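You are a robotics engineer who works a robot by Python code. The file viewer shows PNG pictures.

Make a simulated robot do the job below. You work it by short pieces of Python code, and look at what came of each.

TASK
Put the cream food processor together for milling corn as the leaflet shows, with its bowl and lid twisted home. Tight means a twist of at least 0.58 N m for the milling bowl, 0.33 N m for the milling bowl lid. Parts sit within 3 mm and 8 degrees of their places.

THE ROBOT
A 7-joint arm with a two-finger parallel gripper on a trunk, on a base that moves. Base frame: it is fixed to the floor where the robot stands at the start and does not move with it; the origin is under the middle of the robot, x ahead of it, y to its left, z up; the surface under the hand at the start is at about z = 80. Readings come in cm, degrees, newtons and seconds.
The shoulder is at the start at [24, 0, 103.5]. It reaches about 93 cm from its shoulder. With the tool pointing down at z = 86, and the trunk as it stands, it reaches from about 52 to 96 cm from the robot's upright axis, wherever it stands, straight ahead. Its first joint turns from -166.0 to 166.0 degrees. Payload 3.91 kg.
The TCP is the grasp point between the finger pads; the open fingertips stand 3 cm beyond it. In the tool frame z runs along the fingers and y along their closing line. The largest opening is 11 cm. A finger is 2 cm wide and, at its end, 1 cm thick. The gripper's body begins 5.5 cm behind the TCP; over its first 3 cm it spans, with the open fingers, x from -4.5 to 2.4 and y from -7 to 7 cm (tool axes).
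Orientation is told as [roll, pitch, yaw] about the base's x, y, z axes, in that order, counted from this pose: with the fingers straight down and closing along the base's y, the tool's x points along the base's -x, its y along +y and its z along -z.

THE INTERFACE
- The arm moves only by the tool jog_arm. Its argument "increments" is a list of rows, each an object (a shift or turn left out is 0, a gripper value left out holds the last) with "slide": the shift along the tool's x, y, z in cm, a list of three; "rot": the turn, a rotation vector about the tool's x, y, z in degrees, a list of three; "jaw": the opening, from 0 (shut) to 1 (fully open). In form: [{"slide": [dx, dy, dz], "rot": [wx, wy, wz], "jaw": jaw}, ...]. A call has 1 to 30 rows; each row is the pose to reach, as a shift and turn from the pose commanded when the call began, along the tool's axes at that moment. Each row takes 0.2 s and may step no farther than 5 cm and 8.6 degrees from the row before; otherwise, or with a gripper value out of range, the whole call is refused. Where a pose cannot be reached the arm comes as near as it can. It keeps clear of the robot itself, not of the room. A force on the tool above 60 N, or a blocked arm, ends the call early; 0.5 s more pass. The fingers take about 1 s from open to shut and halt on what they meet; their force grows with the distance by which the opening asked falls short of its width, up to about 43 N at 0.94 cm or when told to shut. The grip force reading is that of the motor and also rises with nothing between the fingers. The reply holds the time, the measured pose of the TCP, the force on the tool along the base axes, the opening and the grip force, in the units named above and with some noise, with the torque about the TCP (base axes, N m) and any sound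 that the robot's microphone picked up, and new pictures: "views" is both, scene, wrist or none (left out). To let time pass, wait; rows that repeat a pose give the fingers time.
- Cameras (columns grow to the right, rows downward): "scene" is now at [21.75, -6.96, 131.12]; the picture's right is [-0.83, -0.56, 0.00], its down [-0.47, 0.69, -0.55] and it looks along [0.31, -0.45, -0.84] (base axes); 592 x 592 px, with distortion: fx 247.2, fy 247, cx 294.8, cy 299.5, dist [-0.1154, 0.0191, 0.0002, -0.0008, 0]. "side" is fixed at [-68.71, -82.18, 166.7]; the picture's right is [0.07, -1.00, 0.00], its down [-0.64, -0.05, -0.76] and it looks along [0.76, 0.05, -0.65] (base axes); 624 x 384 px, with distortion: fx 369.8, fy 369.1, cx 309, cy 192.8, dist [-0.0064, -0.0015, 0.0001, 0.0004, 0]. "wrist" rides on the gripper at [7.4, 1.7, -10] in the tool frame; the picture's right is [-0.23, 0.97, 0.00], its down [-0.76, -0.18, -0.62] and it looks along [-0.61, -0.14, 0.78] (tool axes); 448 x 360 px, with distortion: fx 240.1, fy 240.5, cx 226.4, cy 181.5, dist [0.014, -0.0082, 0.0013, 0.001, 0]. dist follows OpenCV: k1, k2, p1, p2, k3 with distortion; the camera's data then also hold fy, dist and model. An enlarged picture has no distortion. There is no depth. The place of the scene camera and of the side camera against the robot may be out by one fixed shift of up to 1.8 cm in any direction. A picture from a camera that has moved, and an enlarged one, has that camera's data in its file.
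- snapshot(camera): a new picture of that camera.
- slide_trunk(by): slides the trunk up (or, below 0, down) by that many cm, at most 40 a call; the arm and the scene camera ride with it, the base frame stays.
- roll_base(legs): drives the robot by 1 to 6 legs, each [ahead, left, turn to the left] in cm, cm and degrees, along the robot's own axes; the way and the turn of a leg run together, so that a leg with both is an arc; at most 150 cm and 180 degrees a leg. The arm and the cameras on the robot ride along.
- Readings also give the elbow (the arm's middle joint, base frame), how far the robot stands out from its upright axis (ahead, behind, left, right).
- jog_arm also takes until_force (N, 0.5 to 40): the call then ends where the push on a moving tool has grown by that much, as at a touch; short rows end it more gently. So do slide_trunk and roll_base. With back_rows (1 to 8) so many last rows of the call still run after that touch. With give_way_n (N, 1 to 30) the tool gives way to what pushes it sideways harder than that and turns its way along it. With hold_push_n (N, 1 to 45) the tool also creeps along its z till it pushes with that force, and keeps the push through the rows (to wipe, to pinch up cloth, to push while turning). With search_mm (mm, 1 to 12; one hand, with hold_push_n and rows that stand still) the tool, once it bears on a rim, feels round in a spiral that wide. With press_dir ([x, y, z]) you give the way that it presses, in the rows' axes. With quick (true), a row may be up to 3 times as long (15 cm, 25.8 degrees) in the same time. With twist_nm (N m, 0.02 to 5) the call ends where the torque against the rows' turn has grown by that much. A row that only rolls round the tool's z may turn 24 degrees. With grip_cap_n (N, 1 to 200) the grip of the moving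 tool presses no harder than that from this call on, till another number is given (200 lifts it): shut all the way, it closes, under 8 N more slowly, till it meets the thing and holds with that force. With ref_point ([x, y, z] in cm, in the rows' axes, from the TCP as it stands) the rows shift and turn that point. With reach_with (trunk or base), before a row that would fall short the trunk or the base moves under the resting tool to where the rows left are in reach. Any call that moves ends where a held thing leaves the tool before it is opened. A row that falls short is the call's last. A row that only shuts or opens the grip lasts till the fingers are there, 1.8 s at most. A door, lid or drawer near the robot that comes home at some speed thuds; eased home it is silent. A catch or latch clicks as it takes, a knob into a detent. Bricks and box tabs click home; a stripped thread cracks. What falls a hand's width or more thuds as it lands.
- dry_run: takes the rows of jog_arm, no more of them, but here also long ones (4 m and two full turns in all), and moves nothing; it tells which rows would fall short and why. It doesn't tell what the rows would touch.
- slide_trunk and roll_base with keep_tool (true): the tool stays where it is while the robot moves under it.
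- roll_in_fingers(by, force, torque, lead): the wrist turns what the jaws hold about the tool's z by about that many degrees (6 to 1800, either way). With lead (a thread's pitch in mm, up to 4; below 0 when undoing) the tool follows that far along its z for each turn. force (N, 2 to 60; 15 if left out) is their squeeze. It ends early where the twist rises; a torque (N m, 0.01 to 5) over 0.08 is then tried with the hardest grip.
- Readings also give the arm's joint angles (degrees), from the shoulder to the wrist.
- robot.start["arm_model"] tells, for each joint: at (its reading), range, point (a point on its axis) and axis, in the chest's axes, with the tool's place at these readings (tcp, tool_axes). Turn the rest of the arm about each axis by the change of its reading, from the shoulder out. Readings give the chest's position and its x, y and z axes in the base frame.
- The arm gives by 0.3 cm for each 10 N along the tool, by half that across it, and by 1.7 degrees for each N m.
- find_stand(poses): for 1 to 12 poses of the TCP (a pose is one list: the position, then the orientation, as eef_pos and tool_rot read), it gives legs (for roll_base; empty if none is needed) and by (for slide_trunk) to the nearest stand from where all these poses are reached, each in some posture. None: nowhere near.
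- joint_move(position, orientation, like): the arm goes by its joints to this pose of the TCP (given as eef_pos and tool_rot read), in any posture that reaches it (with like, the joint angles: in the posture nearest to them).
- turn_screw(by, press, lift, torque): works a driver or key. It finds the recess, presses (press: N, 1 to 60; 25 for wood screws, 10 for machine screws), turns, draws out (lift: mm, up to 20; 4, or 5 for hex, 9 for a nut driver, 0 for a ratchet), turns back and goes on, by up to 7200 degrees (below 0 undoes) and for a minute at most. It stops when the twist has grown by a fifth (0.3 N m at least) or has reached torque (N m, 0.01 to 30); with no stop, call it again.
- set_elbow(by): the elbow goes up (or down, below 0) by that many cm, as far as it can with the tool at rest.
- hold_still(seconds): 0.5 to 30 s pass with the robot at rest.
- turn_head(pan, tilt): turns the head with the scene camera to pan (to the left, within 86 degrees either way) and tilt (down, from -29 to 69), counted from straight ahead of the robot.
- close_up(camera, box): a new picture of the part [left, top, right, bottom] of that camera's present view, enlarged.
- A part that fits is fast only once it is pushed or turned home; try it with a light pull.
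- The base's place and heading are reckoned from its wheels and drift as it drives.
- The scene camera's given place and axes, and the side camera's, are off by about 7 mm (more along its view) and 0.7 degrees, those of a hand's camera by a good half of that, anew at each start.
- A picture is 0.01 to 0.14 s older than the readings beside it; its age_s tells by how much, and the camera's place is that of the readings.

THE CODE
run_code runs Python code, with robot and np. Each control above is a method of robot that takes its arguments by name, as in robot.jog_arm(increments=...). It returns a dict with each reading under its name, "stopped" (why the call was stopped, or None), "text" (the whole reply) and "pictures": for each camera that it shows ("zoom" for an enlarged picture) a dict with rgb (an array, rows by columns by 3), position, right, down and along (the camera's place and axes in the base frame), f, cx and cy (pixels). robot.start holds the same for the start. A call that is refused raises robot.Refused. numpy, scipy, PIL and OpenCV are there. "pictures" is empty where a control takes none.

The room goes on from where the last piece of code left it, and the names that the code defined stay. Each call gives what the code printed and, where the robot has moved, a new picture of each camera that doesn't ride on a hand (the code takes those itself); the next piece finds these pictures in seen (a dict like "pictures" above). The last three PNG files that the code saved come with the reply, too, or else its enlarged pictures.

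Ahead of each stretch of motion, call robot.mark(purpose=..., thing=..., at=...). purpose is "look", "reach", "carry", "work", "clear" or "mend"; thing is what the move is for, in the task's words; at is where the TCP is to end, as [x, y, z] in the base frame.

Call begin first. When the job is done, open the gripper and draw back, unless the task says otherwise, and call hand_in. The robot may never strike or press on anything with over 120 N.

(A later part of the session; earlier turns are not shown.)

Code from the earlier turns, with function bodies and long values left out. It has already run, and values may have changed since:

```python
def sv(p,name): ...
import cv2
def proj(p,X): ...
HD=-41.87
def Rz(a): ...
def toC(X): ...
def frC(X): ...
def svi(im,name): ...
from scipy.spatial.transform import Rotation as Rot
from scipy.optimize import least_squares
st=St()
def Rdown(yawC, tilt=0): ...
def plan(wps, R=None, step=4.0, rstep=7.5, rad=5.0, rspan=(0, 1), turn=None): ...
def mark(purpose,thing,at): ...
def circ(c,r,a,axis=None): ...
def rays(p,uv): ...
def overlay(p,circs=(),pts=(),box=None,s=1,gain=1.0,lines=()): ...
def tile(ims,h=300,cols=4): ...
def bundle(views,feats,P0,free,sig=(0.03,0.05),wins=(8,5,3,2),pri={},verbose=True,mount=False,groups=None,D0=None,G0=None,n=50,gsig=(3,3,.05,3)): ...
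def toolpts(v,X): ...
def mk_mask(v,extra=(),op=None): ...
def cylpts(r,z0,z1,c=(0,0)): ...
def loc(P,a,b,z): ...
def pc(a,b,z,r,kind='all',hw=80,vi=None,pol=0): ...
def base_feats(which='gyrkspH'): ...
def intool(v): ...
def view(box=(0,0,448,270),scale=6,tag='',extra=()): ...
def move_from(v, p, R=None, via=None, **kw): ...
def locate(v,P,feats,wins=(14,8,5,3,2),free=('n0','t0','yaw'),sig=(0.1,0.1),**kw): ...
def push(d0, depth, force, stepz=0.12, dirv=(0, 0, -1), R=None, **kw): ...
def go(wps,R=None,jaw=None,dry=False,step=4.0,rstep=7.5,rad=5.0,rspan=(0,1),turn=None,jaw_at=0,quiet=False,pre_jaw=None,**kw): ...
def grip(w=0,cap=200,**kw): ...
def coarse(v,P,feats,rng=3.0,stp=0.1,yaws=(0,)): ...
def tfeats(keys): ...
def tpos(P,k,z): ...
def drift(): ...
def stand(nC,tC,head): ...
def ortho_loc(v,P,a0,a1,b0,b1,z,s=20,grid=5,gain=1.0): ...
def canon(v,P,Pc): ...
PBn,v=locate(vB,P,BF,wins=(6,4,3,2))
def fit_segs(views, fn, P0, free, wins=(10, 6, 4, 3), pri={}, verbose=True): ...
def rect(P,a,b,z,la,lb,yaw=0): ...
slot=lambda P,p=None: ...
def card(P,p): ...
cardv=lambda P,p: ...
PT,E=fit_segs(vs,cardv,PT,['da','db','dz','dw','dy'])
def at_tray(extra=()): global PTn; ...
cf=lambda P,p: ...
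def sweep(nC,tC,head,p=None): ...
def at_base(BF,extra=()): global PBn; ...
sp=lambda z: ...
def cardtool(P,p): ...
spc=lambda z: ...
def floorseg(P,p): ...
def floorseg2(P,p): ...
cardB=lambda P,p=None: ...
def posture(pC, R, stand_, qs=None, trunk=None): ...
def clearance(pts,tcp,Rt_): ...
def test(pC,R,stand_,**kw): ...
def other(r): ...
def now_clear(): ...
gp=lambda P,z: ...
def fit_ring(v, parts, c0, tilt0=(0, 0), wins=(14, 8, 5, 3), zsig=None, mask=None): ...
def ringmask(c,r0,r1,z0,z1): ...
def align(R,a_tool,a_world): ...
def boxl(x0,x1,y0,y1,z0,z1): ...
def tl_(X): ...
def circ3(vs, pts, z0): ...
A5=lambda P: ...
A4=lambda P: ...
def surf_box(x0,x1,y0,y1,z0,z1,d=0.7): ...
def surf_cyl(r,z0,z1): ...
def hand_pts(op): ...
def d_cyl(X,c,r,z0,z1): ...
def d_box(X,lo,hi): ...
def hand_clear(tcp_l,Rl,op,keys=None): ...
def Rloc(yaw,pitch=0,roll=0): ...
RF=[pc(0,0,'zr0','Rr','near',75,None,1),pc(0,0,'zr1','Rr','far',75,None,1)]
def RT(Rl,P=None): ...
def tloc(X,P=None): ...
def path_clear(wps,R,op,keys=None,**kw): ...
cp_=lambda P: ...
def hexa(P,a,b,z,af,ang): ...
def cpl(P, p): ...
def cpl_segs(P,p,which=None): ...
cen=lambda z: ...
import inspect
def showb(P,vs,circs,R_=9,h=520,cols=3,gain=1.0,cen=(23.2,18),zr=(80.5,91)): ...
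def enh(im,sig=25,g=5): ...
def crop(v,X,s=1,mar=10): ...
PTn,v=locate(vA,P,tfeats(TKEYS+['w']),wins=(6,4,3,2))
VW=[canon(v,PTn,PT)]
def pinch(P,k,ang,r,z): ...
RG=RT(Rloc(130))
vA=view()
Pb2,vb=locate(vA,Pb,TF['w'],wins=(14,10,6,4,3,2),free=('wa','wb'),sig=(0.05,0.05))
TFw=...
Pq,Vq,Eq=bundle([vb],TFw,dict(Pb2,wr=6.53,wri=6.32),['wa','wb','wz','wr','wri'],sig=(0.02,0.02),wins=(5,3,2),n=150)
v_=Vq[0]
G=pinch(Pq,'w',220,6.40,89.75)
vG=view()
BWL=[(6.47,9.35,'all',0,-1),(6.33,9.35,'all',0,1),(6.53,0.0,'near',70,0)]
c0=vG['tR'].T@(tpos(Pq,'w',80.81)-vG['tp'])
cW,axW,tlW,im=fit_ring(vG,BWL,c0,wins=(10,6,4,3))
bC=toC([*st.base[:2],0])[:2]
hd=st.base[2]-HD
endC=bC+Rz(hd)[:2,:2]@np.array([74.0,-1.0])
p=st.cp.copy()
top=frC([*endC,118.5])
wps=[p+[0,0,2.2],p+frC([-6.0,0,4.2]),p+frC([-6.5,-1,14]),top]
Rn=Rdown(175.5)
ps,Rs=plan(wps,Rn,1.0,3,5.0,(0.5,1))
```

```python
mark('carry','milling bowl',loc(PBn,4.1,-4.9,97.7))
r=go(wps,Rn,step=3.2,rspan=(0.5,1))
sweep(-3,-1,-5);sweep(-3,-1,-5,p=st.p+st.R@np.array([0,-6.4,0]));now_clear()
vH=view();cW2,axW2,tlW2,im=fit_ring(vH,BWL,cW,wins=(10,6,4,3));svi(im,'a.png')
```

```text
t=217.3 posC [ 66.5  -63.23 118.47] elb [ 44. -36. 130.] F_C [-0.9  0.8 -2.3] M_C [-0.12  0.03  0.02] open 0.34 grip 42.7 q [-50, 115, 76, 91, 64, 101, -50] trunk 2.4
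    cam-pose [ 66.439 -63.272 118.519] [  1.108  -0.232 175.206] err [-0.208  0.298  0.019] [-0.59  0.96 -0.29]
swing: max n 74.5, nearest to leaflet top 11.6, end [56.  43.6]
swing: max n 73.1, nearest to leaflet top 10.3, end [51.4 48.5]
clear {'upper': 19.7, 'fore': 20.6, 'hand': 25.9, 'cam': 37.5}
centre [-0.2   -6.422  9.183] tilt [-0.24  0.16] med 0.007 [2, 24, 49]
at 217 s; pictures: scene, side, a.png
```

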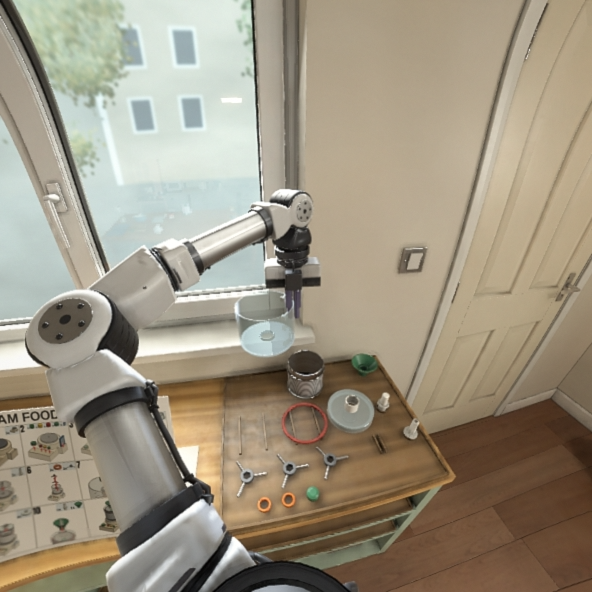

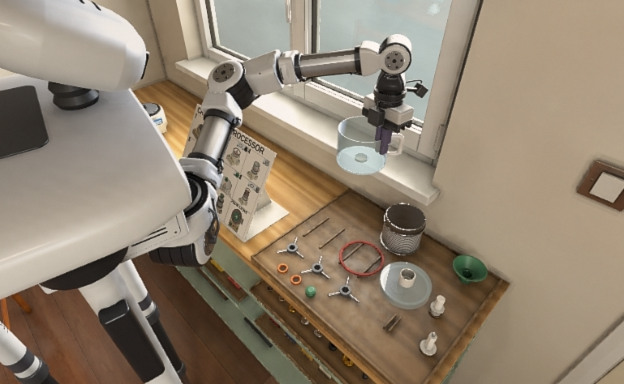

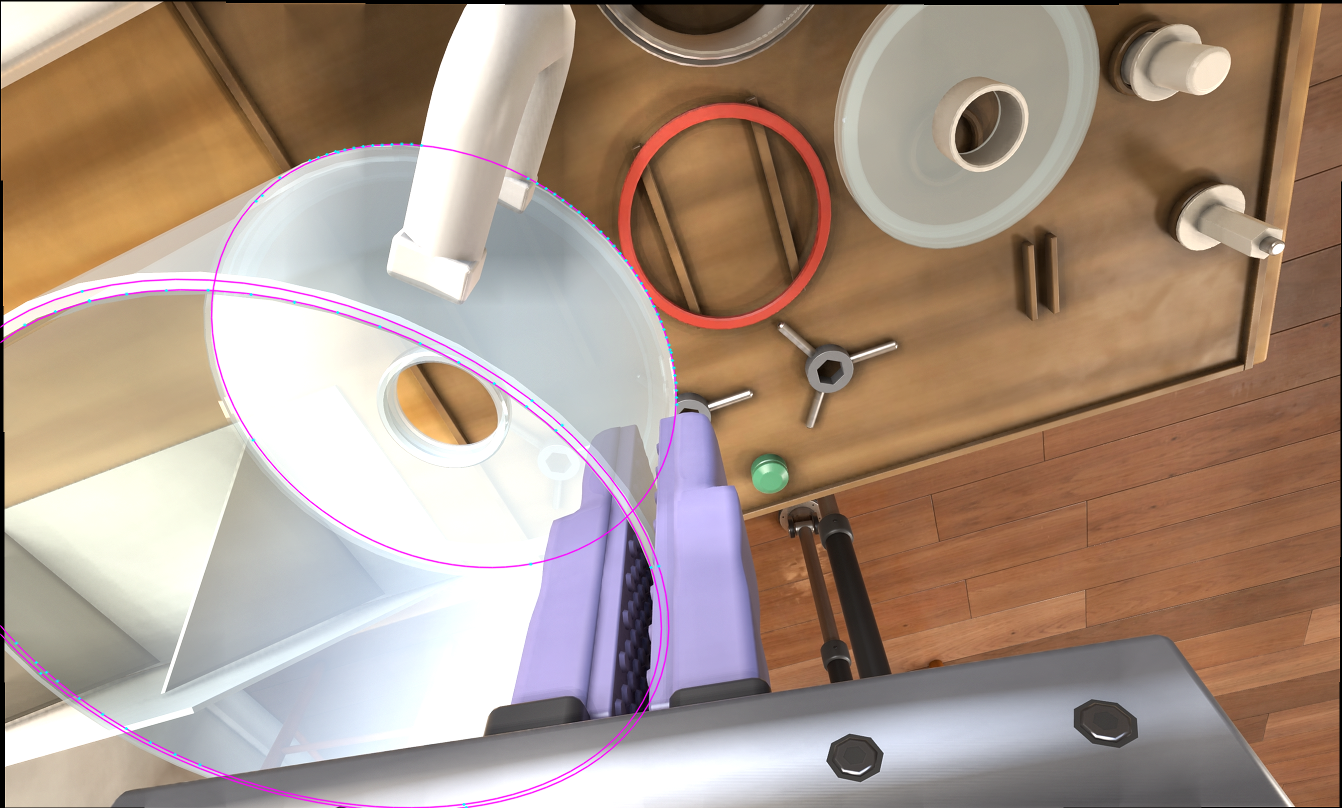

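```python
def bowlmask(c): return [cylpts(6.7,c[2]-9.5,c[2]+0.1,c[:2])]
mk_mask(vH,bowlmask(cW2));F_=tfeats(['c','h3','rr','rri'])
Pz,vz=locate(vH,coarse(vH,PTn,F_),F_,wins=(6,4,3,2));VW.append(canon(vz,Pz,PT))
r=stand(-3,-1,-5)
vB=view();sv(dict(rgb=cv2.resize(vB['rgb'],None,fx=.55,fy=.55,interpolation=cv2.INTER_AREA)),'a.png')
```

```text
coarse [ 4.45 -0.2  -0.2   0.  ]
{'n0': 52.717, 't0': -69.824, 'yaw': 0.964} 
D [[-0.0, -0.0, 0.02, 0.0, -0.03, 0.0]] G [] mount  med 0.0076 343
peak n 1.7
t=222.2 posC [ 54.1   46.24 118.48] elb [ 19.  49. 130.] F_C [-0.3  0.1 -2.1] M_C [-0.09 -0.04 -0.01] open 0.34 grip 42.9 q [-50, 115, 76, 92, 64, 101, -51] trunk 2.4
    cam-pose [ 53.969  46.166 118.417] [  0.644  -0.047 221.174] err [-0.359  0.057  0.02 ] [-1.1   0.24 -0.29]
baseC [-4.942  2.097] -4.3
at 222 s; pictures: scene, side, a.png
```

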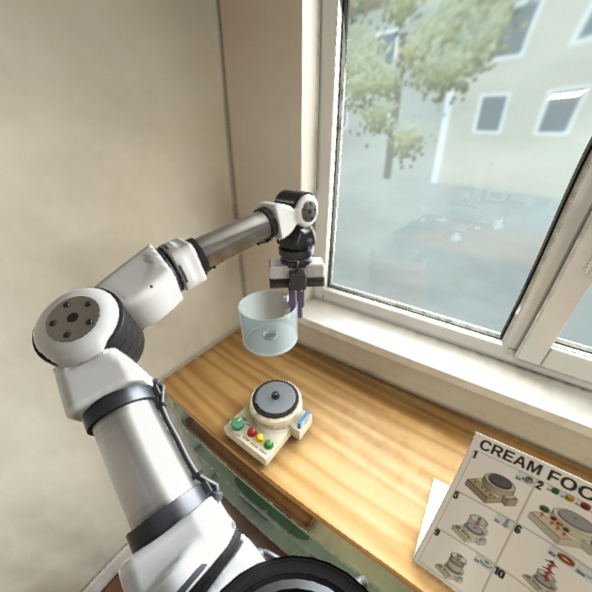

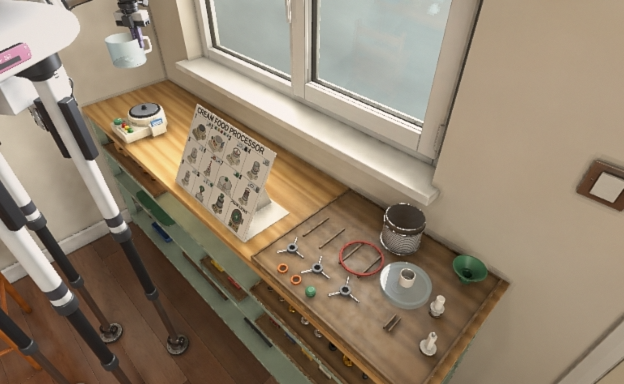

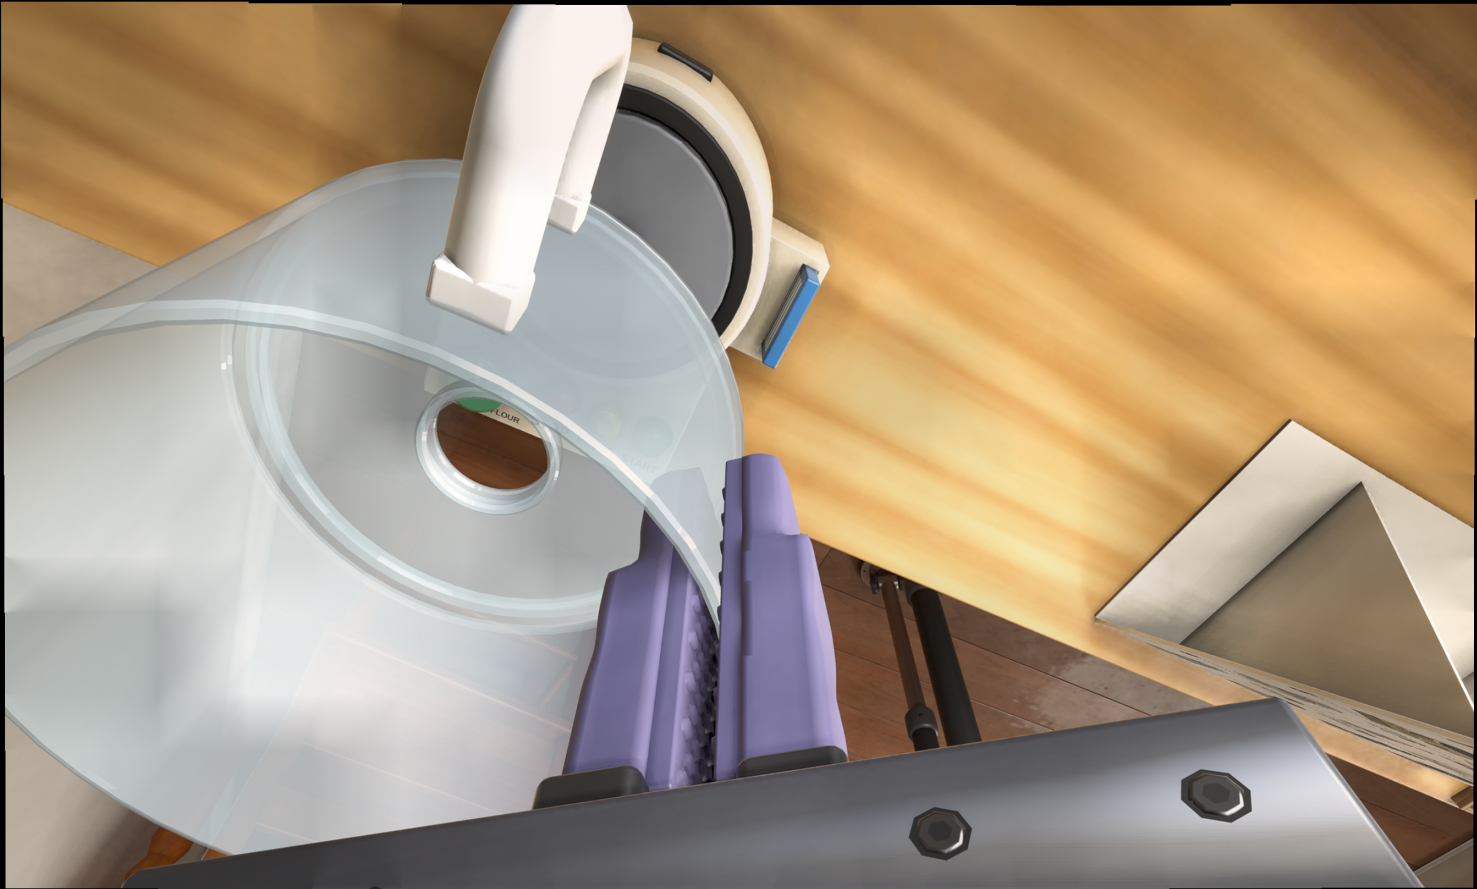

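```python
BWL2=[(6.47,9.35,'near',75,-1),(6.33,9.35,'near',75,1),(6.47,9.35,'far',100,-1),(6.33,9.35,'far',100,1),(6.53,0.0,'near',70,0)]
res=[]
for vv_ in(vG,vH,vB):
    for t0 in[(-0.6,0),(-0.8,-0.2)]:
        c_,a_,t_,im=fit_ring(vv_,BWL2,[-0.2,-6.42,9.18],tilt0=t0,wins=(8,5,3))
qq=intool(vB);A=Rot.from_rotvec(np.radians([*t_,0])).as_matrix();cc=c_*[1,-1,-1]
svi(overlay(qq,pts=[proj(qq,circ(cc+A[:,2]*h,r_,np.arange(0,360,3),A)) for r_,h in[(6.47,9.35),(6.33,9.35),(6.53,0),(1.5,0.45),(1.5,1.2),(5.7,0.0),(5.7,0.45)]],box=[0,250,1400,1616],s=1.1),'a.png')
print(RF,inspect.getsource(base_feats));print(PBn)
```

```text
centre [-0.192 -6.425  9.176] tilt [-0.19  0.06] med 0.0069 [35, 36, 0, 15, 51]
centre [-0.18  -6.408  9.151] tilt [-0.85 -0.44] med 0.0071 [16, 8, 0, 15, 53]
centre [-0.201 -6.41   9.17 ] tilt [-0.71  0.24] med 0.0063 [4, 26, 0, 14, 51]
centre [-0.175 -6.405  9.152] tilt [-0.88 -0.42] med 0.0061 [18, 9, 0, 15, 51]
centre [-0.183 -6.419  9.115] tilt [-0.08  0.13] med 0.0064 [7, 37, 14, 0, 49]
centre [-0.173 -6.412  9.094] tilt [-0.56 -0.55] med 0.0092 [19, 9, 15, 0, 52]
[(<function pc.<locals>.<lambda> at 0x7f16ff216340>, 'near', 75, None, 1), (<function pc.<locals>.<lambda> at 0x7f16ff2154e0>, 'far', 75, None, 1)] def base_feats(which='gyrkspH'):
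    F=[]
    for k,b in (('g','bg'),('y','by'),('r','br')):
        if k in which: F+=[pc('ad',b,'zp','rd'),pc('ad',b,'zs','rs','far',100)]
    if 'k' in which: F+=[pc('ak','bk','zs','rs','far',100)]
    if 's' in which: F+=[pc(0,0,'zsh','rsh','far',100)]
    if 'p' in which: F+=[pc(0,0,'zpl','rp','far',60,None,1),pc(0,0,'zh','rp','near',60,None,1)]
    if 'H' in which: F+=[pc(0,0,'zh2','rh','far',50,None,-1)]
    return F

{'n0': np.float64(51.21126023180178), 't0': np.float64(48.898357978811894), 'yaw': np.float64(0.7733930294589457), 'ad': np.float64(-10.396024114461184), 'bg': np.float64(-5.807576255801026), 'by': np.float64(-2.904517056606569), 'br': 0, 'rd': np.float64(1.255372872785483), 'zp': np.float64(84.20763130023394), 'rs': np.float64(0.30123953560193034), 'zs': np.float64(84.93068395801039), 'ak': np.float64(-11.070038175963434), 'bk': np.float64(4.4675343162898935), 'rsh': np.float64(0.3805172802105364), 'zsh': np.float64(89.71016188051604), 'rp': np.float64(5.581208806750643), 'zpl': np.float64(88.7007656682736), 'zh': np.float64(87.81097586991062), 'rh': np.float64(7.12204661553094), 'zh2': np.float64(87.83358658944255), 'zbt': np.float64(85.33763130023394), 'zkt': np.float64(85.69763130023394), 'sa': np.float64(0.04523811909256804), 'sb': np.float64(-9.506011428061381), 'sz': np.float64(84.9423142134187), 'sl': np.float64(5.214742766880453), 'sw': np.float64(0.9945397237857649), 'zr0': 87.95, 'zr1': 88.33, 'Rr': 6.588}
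at 222 s; pictures: a.png
```

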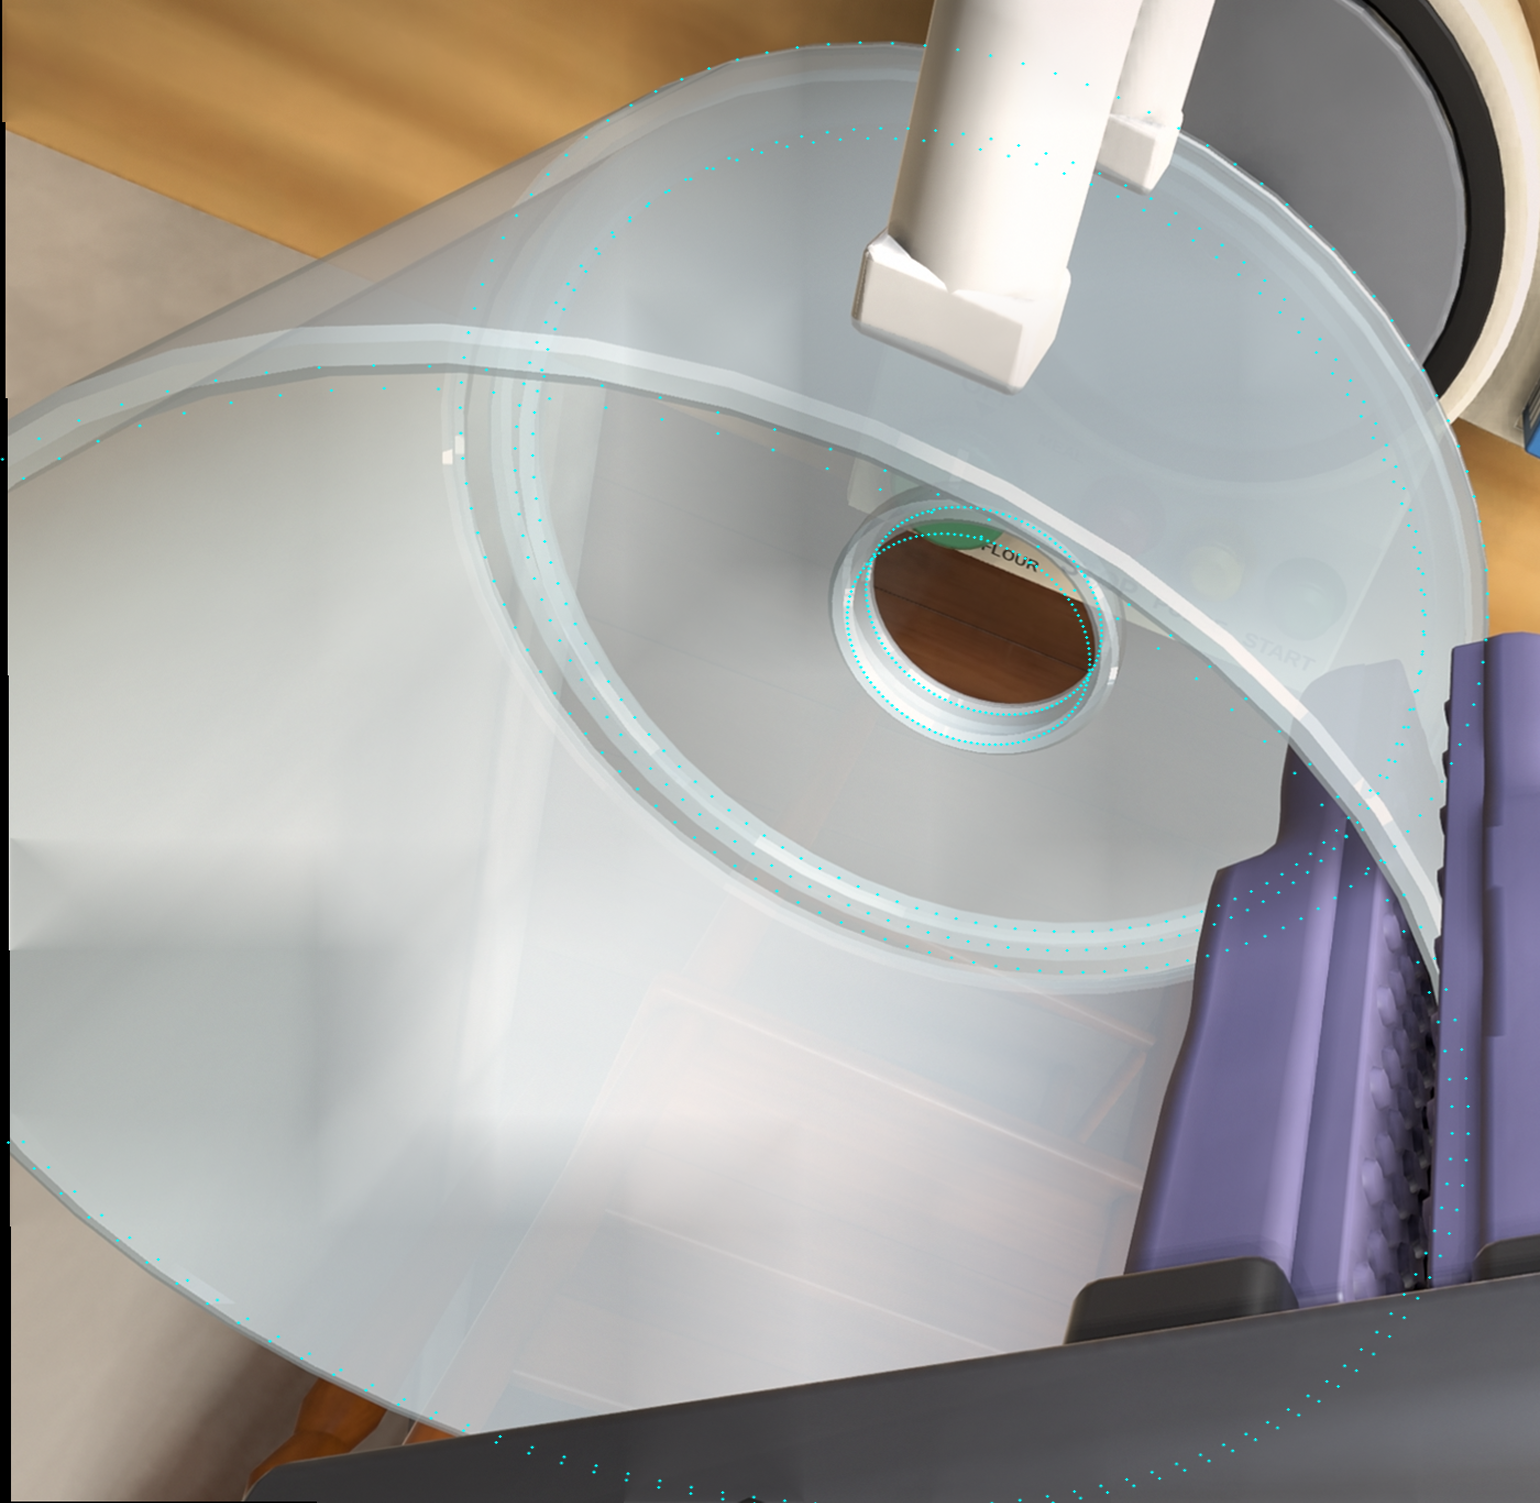

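```python
def seed_ring(v,sets,x0):
    q=intool(v);Fm=np.array([1,-1,-1.])
    def f(x):
        A=Rot.from_rotvec(np.radians([x[3],x[4],0])).as_matrix();out=[]
        for (r_,h),e in sets:
            c=x[:3]+A[:,2]*h;o,d=rays(q,np.array(e,float));X=o+d*(((c-o)@A[:,2])/(d@A[:,2]))[:,None];out.append(np.linalg.norm(X-c,axis=1)-r_)
        return np.concatenate(out)
    s=least_squares(f,np.r_[np.array(x0[:3])*Fm,x0[3:]],loss='cauchy',f_scale=0.05);print(s.x.round(2),s.fun.round(2));return s.x[:3]*Fm,s.x[3:]
T_=lambda L:[(x/1.1,y/1.1+250) for x,y in L]
sets=[((6.53,9.28),T_([(75,385),(160,350),(300,328),(440,323),(580,337),(730,372),(880,428),(1020,490),(1130,556),(1240,640),(1330,725)])),
((6.27,9.28),T_([(10,490),(190,395),(320,374),(450,372),(590,385),(730,411),(870,460),(1290,742)])),
((6.50,9.32),T_([(10,1155),(130,1252),(270,1342),(415,1415)])),
((6.53,0),T_([(740,58),(820,44),(900,43),(1200,140),(1340,260),(1440,400),(1485,580)]))]
c_,t_=seed_ring(vB,sets,[-0.2,-6.42,9.18,0,0])
BWL3=[(6.53,9.28,'near',70,0),(6.27,9.28,'near',70,0),(6.53,9.28,'far',100,0),(6.53,0.0,'near',70,0)]
for vv_ in(vG,vH,vB): c2,a2,t2,im=fit_ring(vv_,BWL3,c_,tilt0=t_,wins=(3,2))
svi(im,'a.png')
```

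```text
[-0.18  6.43 -9.09  0.19  0.13] [ 0.01  0.04  0.01  0.02  0.01 -0.   -0.04 -0.    0.01  0.02  0.05 -0.03  0.02 -0.   -0.02 -0.02  0.   -0.01 -0.01  0.07 -0.01 -0.03  0.01  0.
 -0.   -0.01 -0.01 -0.04  0.02  0.  ]
centre [-0.181 -6.416  9.077] tilt [0.07 0.2 ] med 0.0058 [38, 29, 14, 52]
centre [-0.182 -6.414  9.081] tilt [0.05 0.24] med 0.0053 [38, 26, 11, 50]
centre [-0.18  -6.42   9.082] tilt [0.07 0.22] med 0.0062 [38, 29, 14, 51]
at 222 s; pictures: a.png
```

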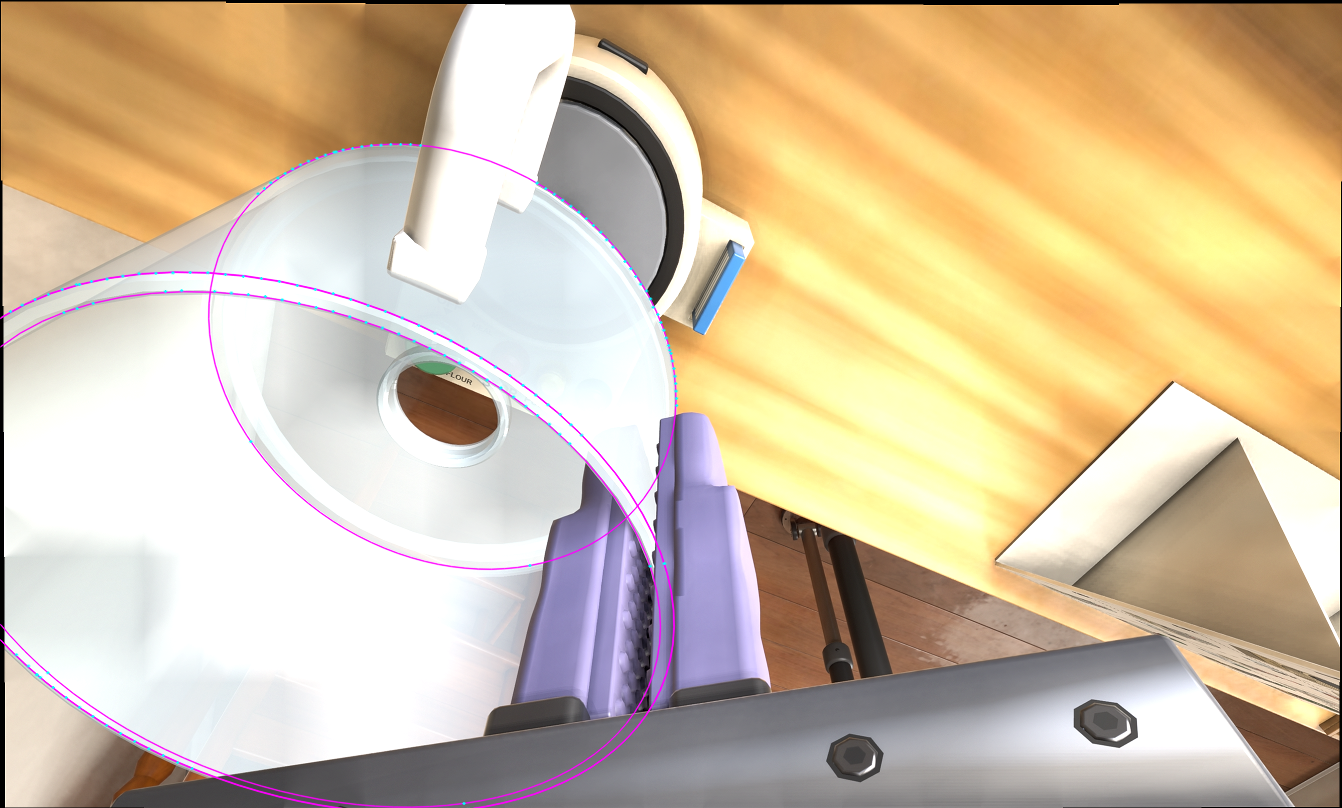

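```python
cW,axW=c2,a2
hd_=np.array([0.783,0.623,0]);hn_=np.array([-0.623,0.783,0])
def WX(c=None):
    c=cW if c is None else c
    return [cylpts(6.65,c[2]-9.45,c[2]+0.15,c[:2]),np.array([c+hd_*r_+hn_*s_+[0,0,-h] for r_ in(6.3,10.4) for s_ in(-0.85,0.85) for h in(1.2,8.3)])]
mk_mask(vB,WX())
FR=[pc(0,0,'zr0','Rr','near',90,None,1),pc(0,0,'zpl','rp','near',90,None,-1)]
Pg=dict(PBn,n0=50.6,t0=51.0,yaw=PBn['yaw']+0.8)
Pg=coarse(vB,Pg,FR);P,v=locate(vB,Pg,FR,wins=(6,4,3,2),free=('n0','t0'),sig=(0.02,0.02))
cardL=[loc(P,P['sa']+a,P['sb']+b,87.15) for a,b in[(-2.4,-.3),(2.4,-.3),(2.4,.3),(-2.4,.3),(-2.4,-.3)]]
svi(overlay(v,[f[0](P) for f in FR]+[(loc(P,P['ad'],P['b'+k],P['zp']),P['rd']) for k in 'gyr'],v['E'],box=[700,0,1700,950],s=1.5,lines=[np.array(cardL)]),'a.png')
```

```text
coarse [ 4.37 -1.2  -1.    0.  ]
{'n0': 49.389, 't0': 50.016} 
D [[0.0, -0.0, 0.0, -0.0, -0.0, -0.0]] G [] mount  med 0.0119 56
at 222 s; pictures: a.png
```

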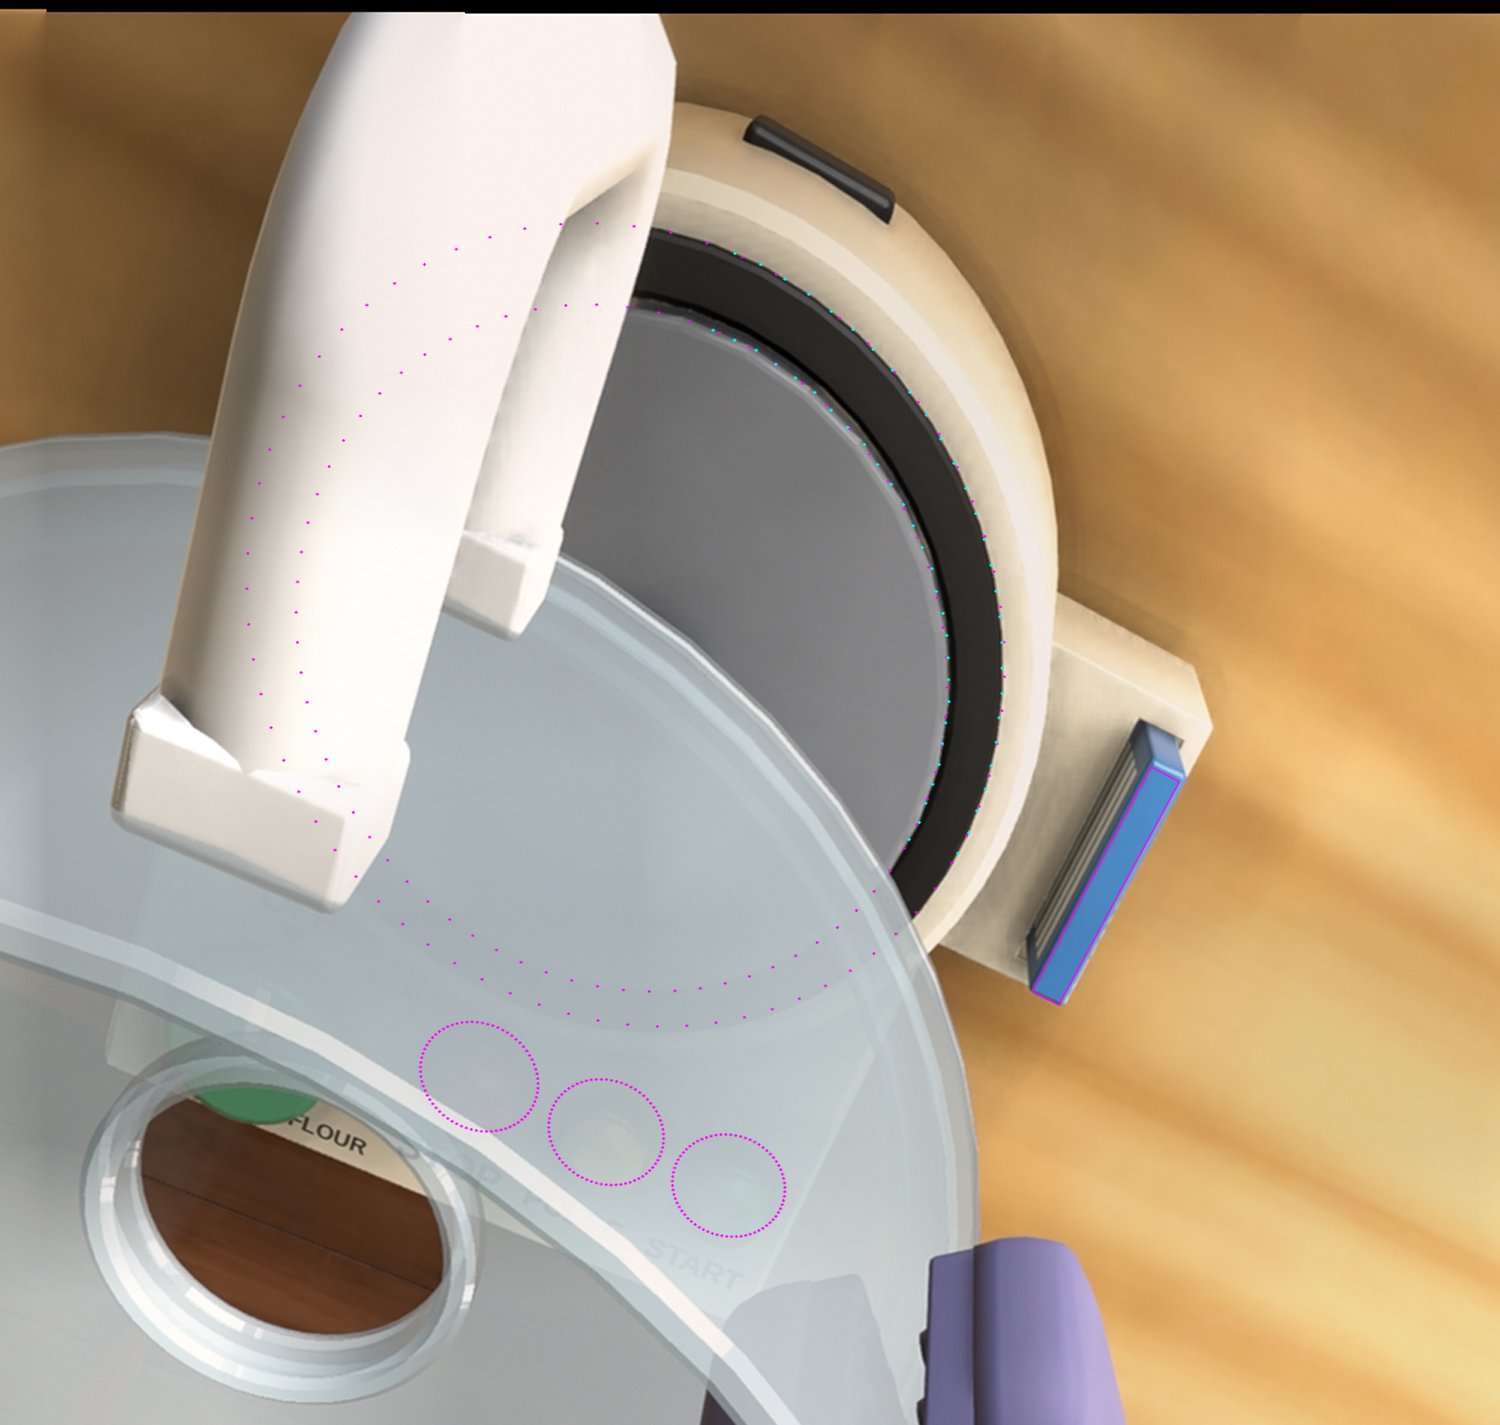

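```python
PBn=P
def hold_at(c,ax,X,R): 
    R=align(R,ax,np.array([0,0,1.]));return X-R@c,R
tp,RB=hold_at(cW,axW,loc(PBn,0,0,90.7),RT(Rloc(217.2),PBn))
mark('carry','milling bowl',tp-[0,0,2.2])
r=move_from(v,tp,RB,step=3.5)
vB=view(extra=WX());c2,a2,t2,im=fit_ring(vB,BWL3,cW,tilt0=t2,wins=(3,2));mk_mask(vB,WX())
svi(overlay(vB,[f[0](PBn) for f in FR]+[(loc(PBn,0,0,88.9),1.2),(loc(PBn,0,0,87.83),7.12)],s=0.58),'a.png')
print(tloc(toolpts(vB,c2),PBn),vB['tR']@a2)
```

```text
t=224.2 posC [53.84 44.86 99.88] elb [ 18.  52. 122.] F_C [-0.2 -0.6 -2.6] M_C [-0.08 -0.07  0.02] open 0.34 grip 43.1 q [-52, 103, 91, 106, 78, 86, -55] trunk 2.4
    cam-pose [ 53.762  44.896 100.069] [  0.061   0.149 218.743] err [-0.061 -0.125  0.324] [-1.08  0.36 -0.33]
centre [-0.182 -6.414  9.079] tilt [0.05 0.23] med 0.0061 [38, 30, 14, 51]
[ 0.268 -0.243 90.907] [0.001 0.    1.   ]
at 224 s; pictures: scene, side, a.png
```

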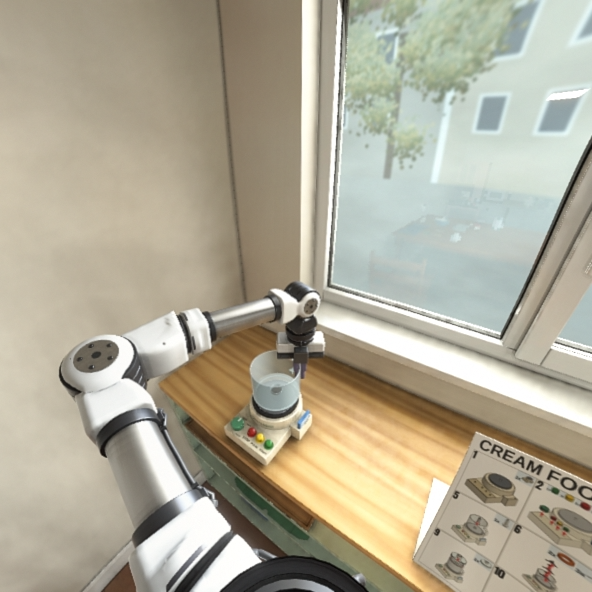

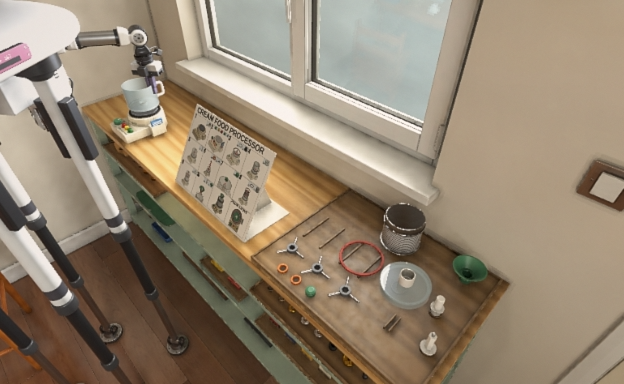

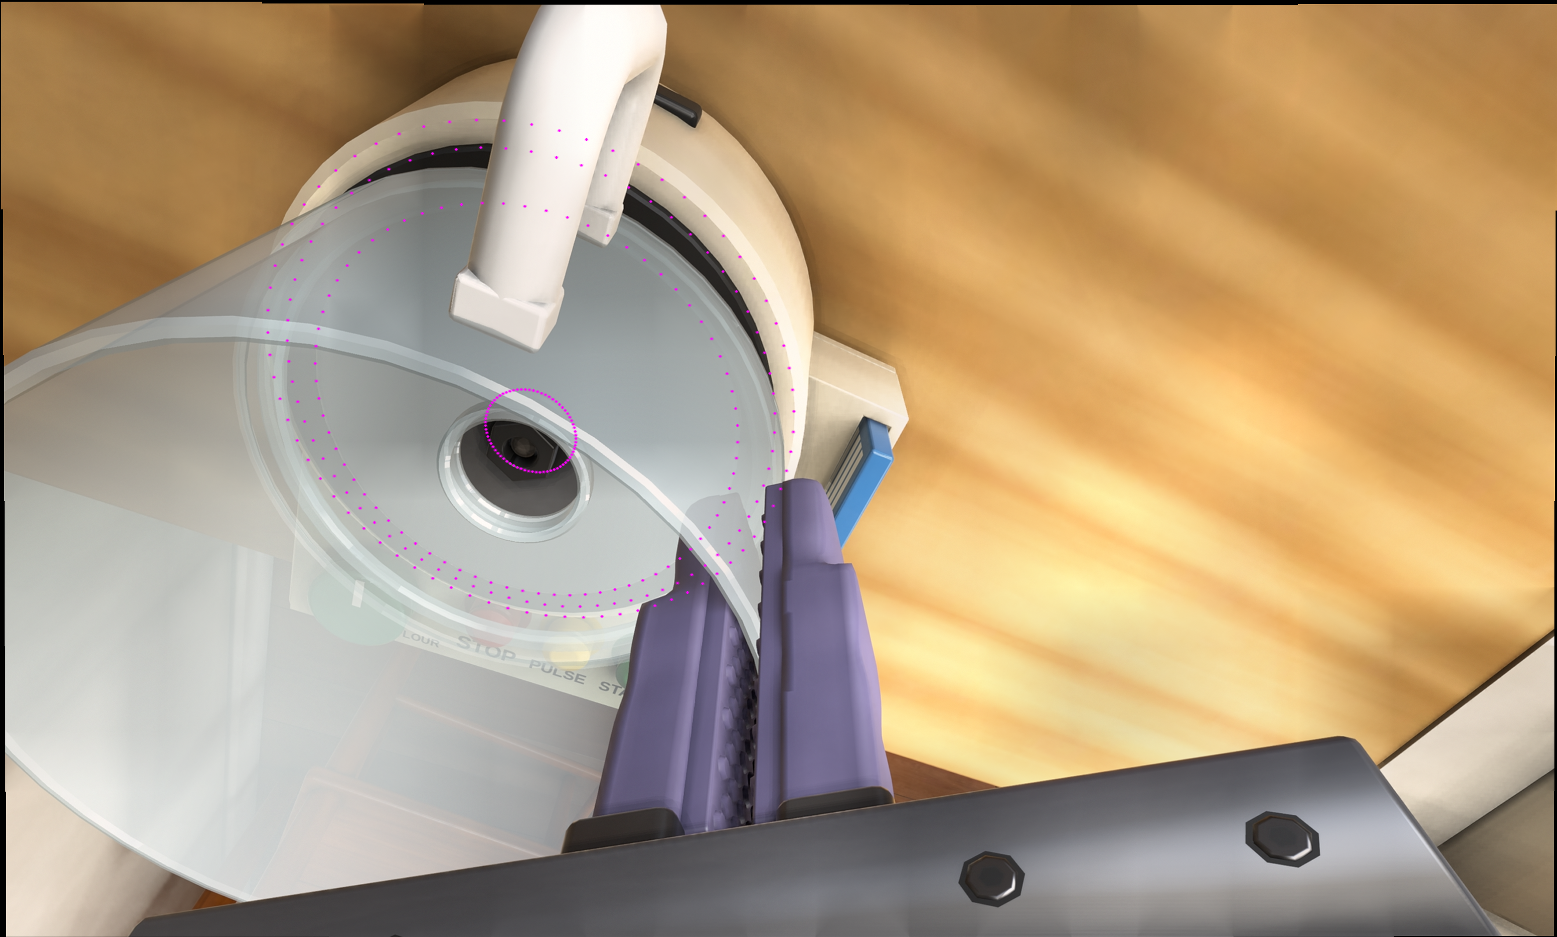

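```python
FR1=[pc(0,0,'zr0','Rr','near',90,None,1)]
P,v=locate(vB,PBn,FR1,wins=(12,8,5,3,2),free=('n0','t0'),sig=(0.03,0.03),n=120)
uv=proj(v,loc(P,0,0,90));b=[uv[0]-130,uv[1]-100,uv[0]+130,uv[1]+140]
L_=[np.array([A for A,B in hexa(P,0,0,90.15,1.59,0)]+[hexa(P,0,0,90.15,1.59,0)[0][0]])]
i1=overlay(v,[(loc(P,0,0,89.75),0.36)],box=b,s=3,gain=3,lines=L_)
i2=overlay(v,[f[0](P) for f in FR1],v['E'],box=[450,150,1450,800],s=1.1)
svi(tile([i1,i2],h=640,cols=2),'a.png');print(tloc(toolpts(v,c2),P))
```

```text
{'n0': 49.463, 't0': 50.043} 
D [[0.0, -0.0, -0.0, -0.0, 0.0, -0.0]] G [] mount  med 0.0046 42
[ 0.193 -0.269 90.907]
at 224 s; pictures: a.png
```

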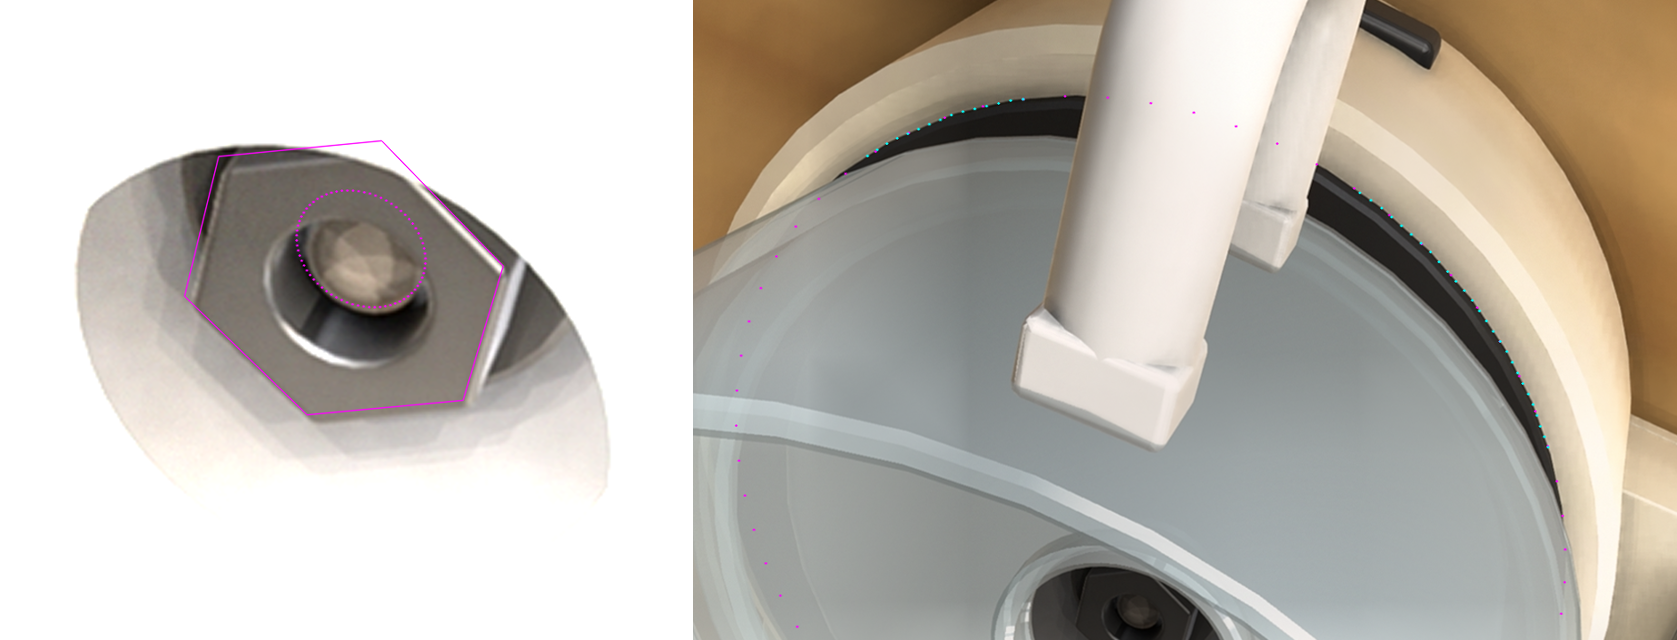

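```python
PBn=P
d=loc(P,-0.03,0.0,90.907)-toolpts(v,c2);d[2]=-0.9
r=push(d,1.9,6,stepz=0.12)
vB=view(extra=WX());c2,a2,t2,im=fit_ring(vB,BWL3,cW,tilt0=t2,wins=(3,2));mk_mask(vB,WX())
print(tloc(toolpts(vB,c2),PBn),vB['tR']@a2,r['text'][-300:])
svi(overlay(vB,[f[0](PBn) for f in FR1]+[(loc(PBn,0,0,88.9),1.2),(loc(PBn,0,0,87.83),7.12)],box=[300,50,1700,1250],s=1.1),'a.png')
```

```text
t=227.4 posC [53.4  45.12 97.91] elb [ 18.  52. 121.] F_C [-1.1  1.3  0.3] M_C [-0.12  0.01  0.02] open 0.34 grip 43.2 q [-52, 102, 92, 107, 80, 84, -55] trunk 2.4
   STOP: stopped in row 14: the force on the tool changed by as much as was asked; the commanded pose now lies on the row's line, as far along as the tool got {}
    cam-pose [53.422 45.176 97.968] [ -0.01    0.176 218.796] err [0. 0. 0.] [0. 0. 0.]
centre [-0.179 -6.413  9.083] tilt [0.03 0.19] med 0.0056 [38, 30, 14, 52]
[-0.187  0.021 88.862] [ 0.    -0.001  1.   ]  [11.81, 3.71, 114.41]
chest axes: [[0.9972, -0.0753, 0.0], [0.0753, 0.9972, -0.0001], [0.0, 0.0001, 1.0]]
head pan, tilt: [0.0, 30.0]
stops so far: 1
stopped in row 14: the force on the tool changed by as much as was asked; the commanded pose now lies on the row's line, as far along as the tool got
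at 227 s; pictures: scene, side, a.png
```

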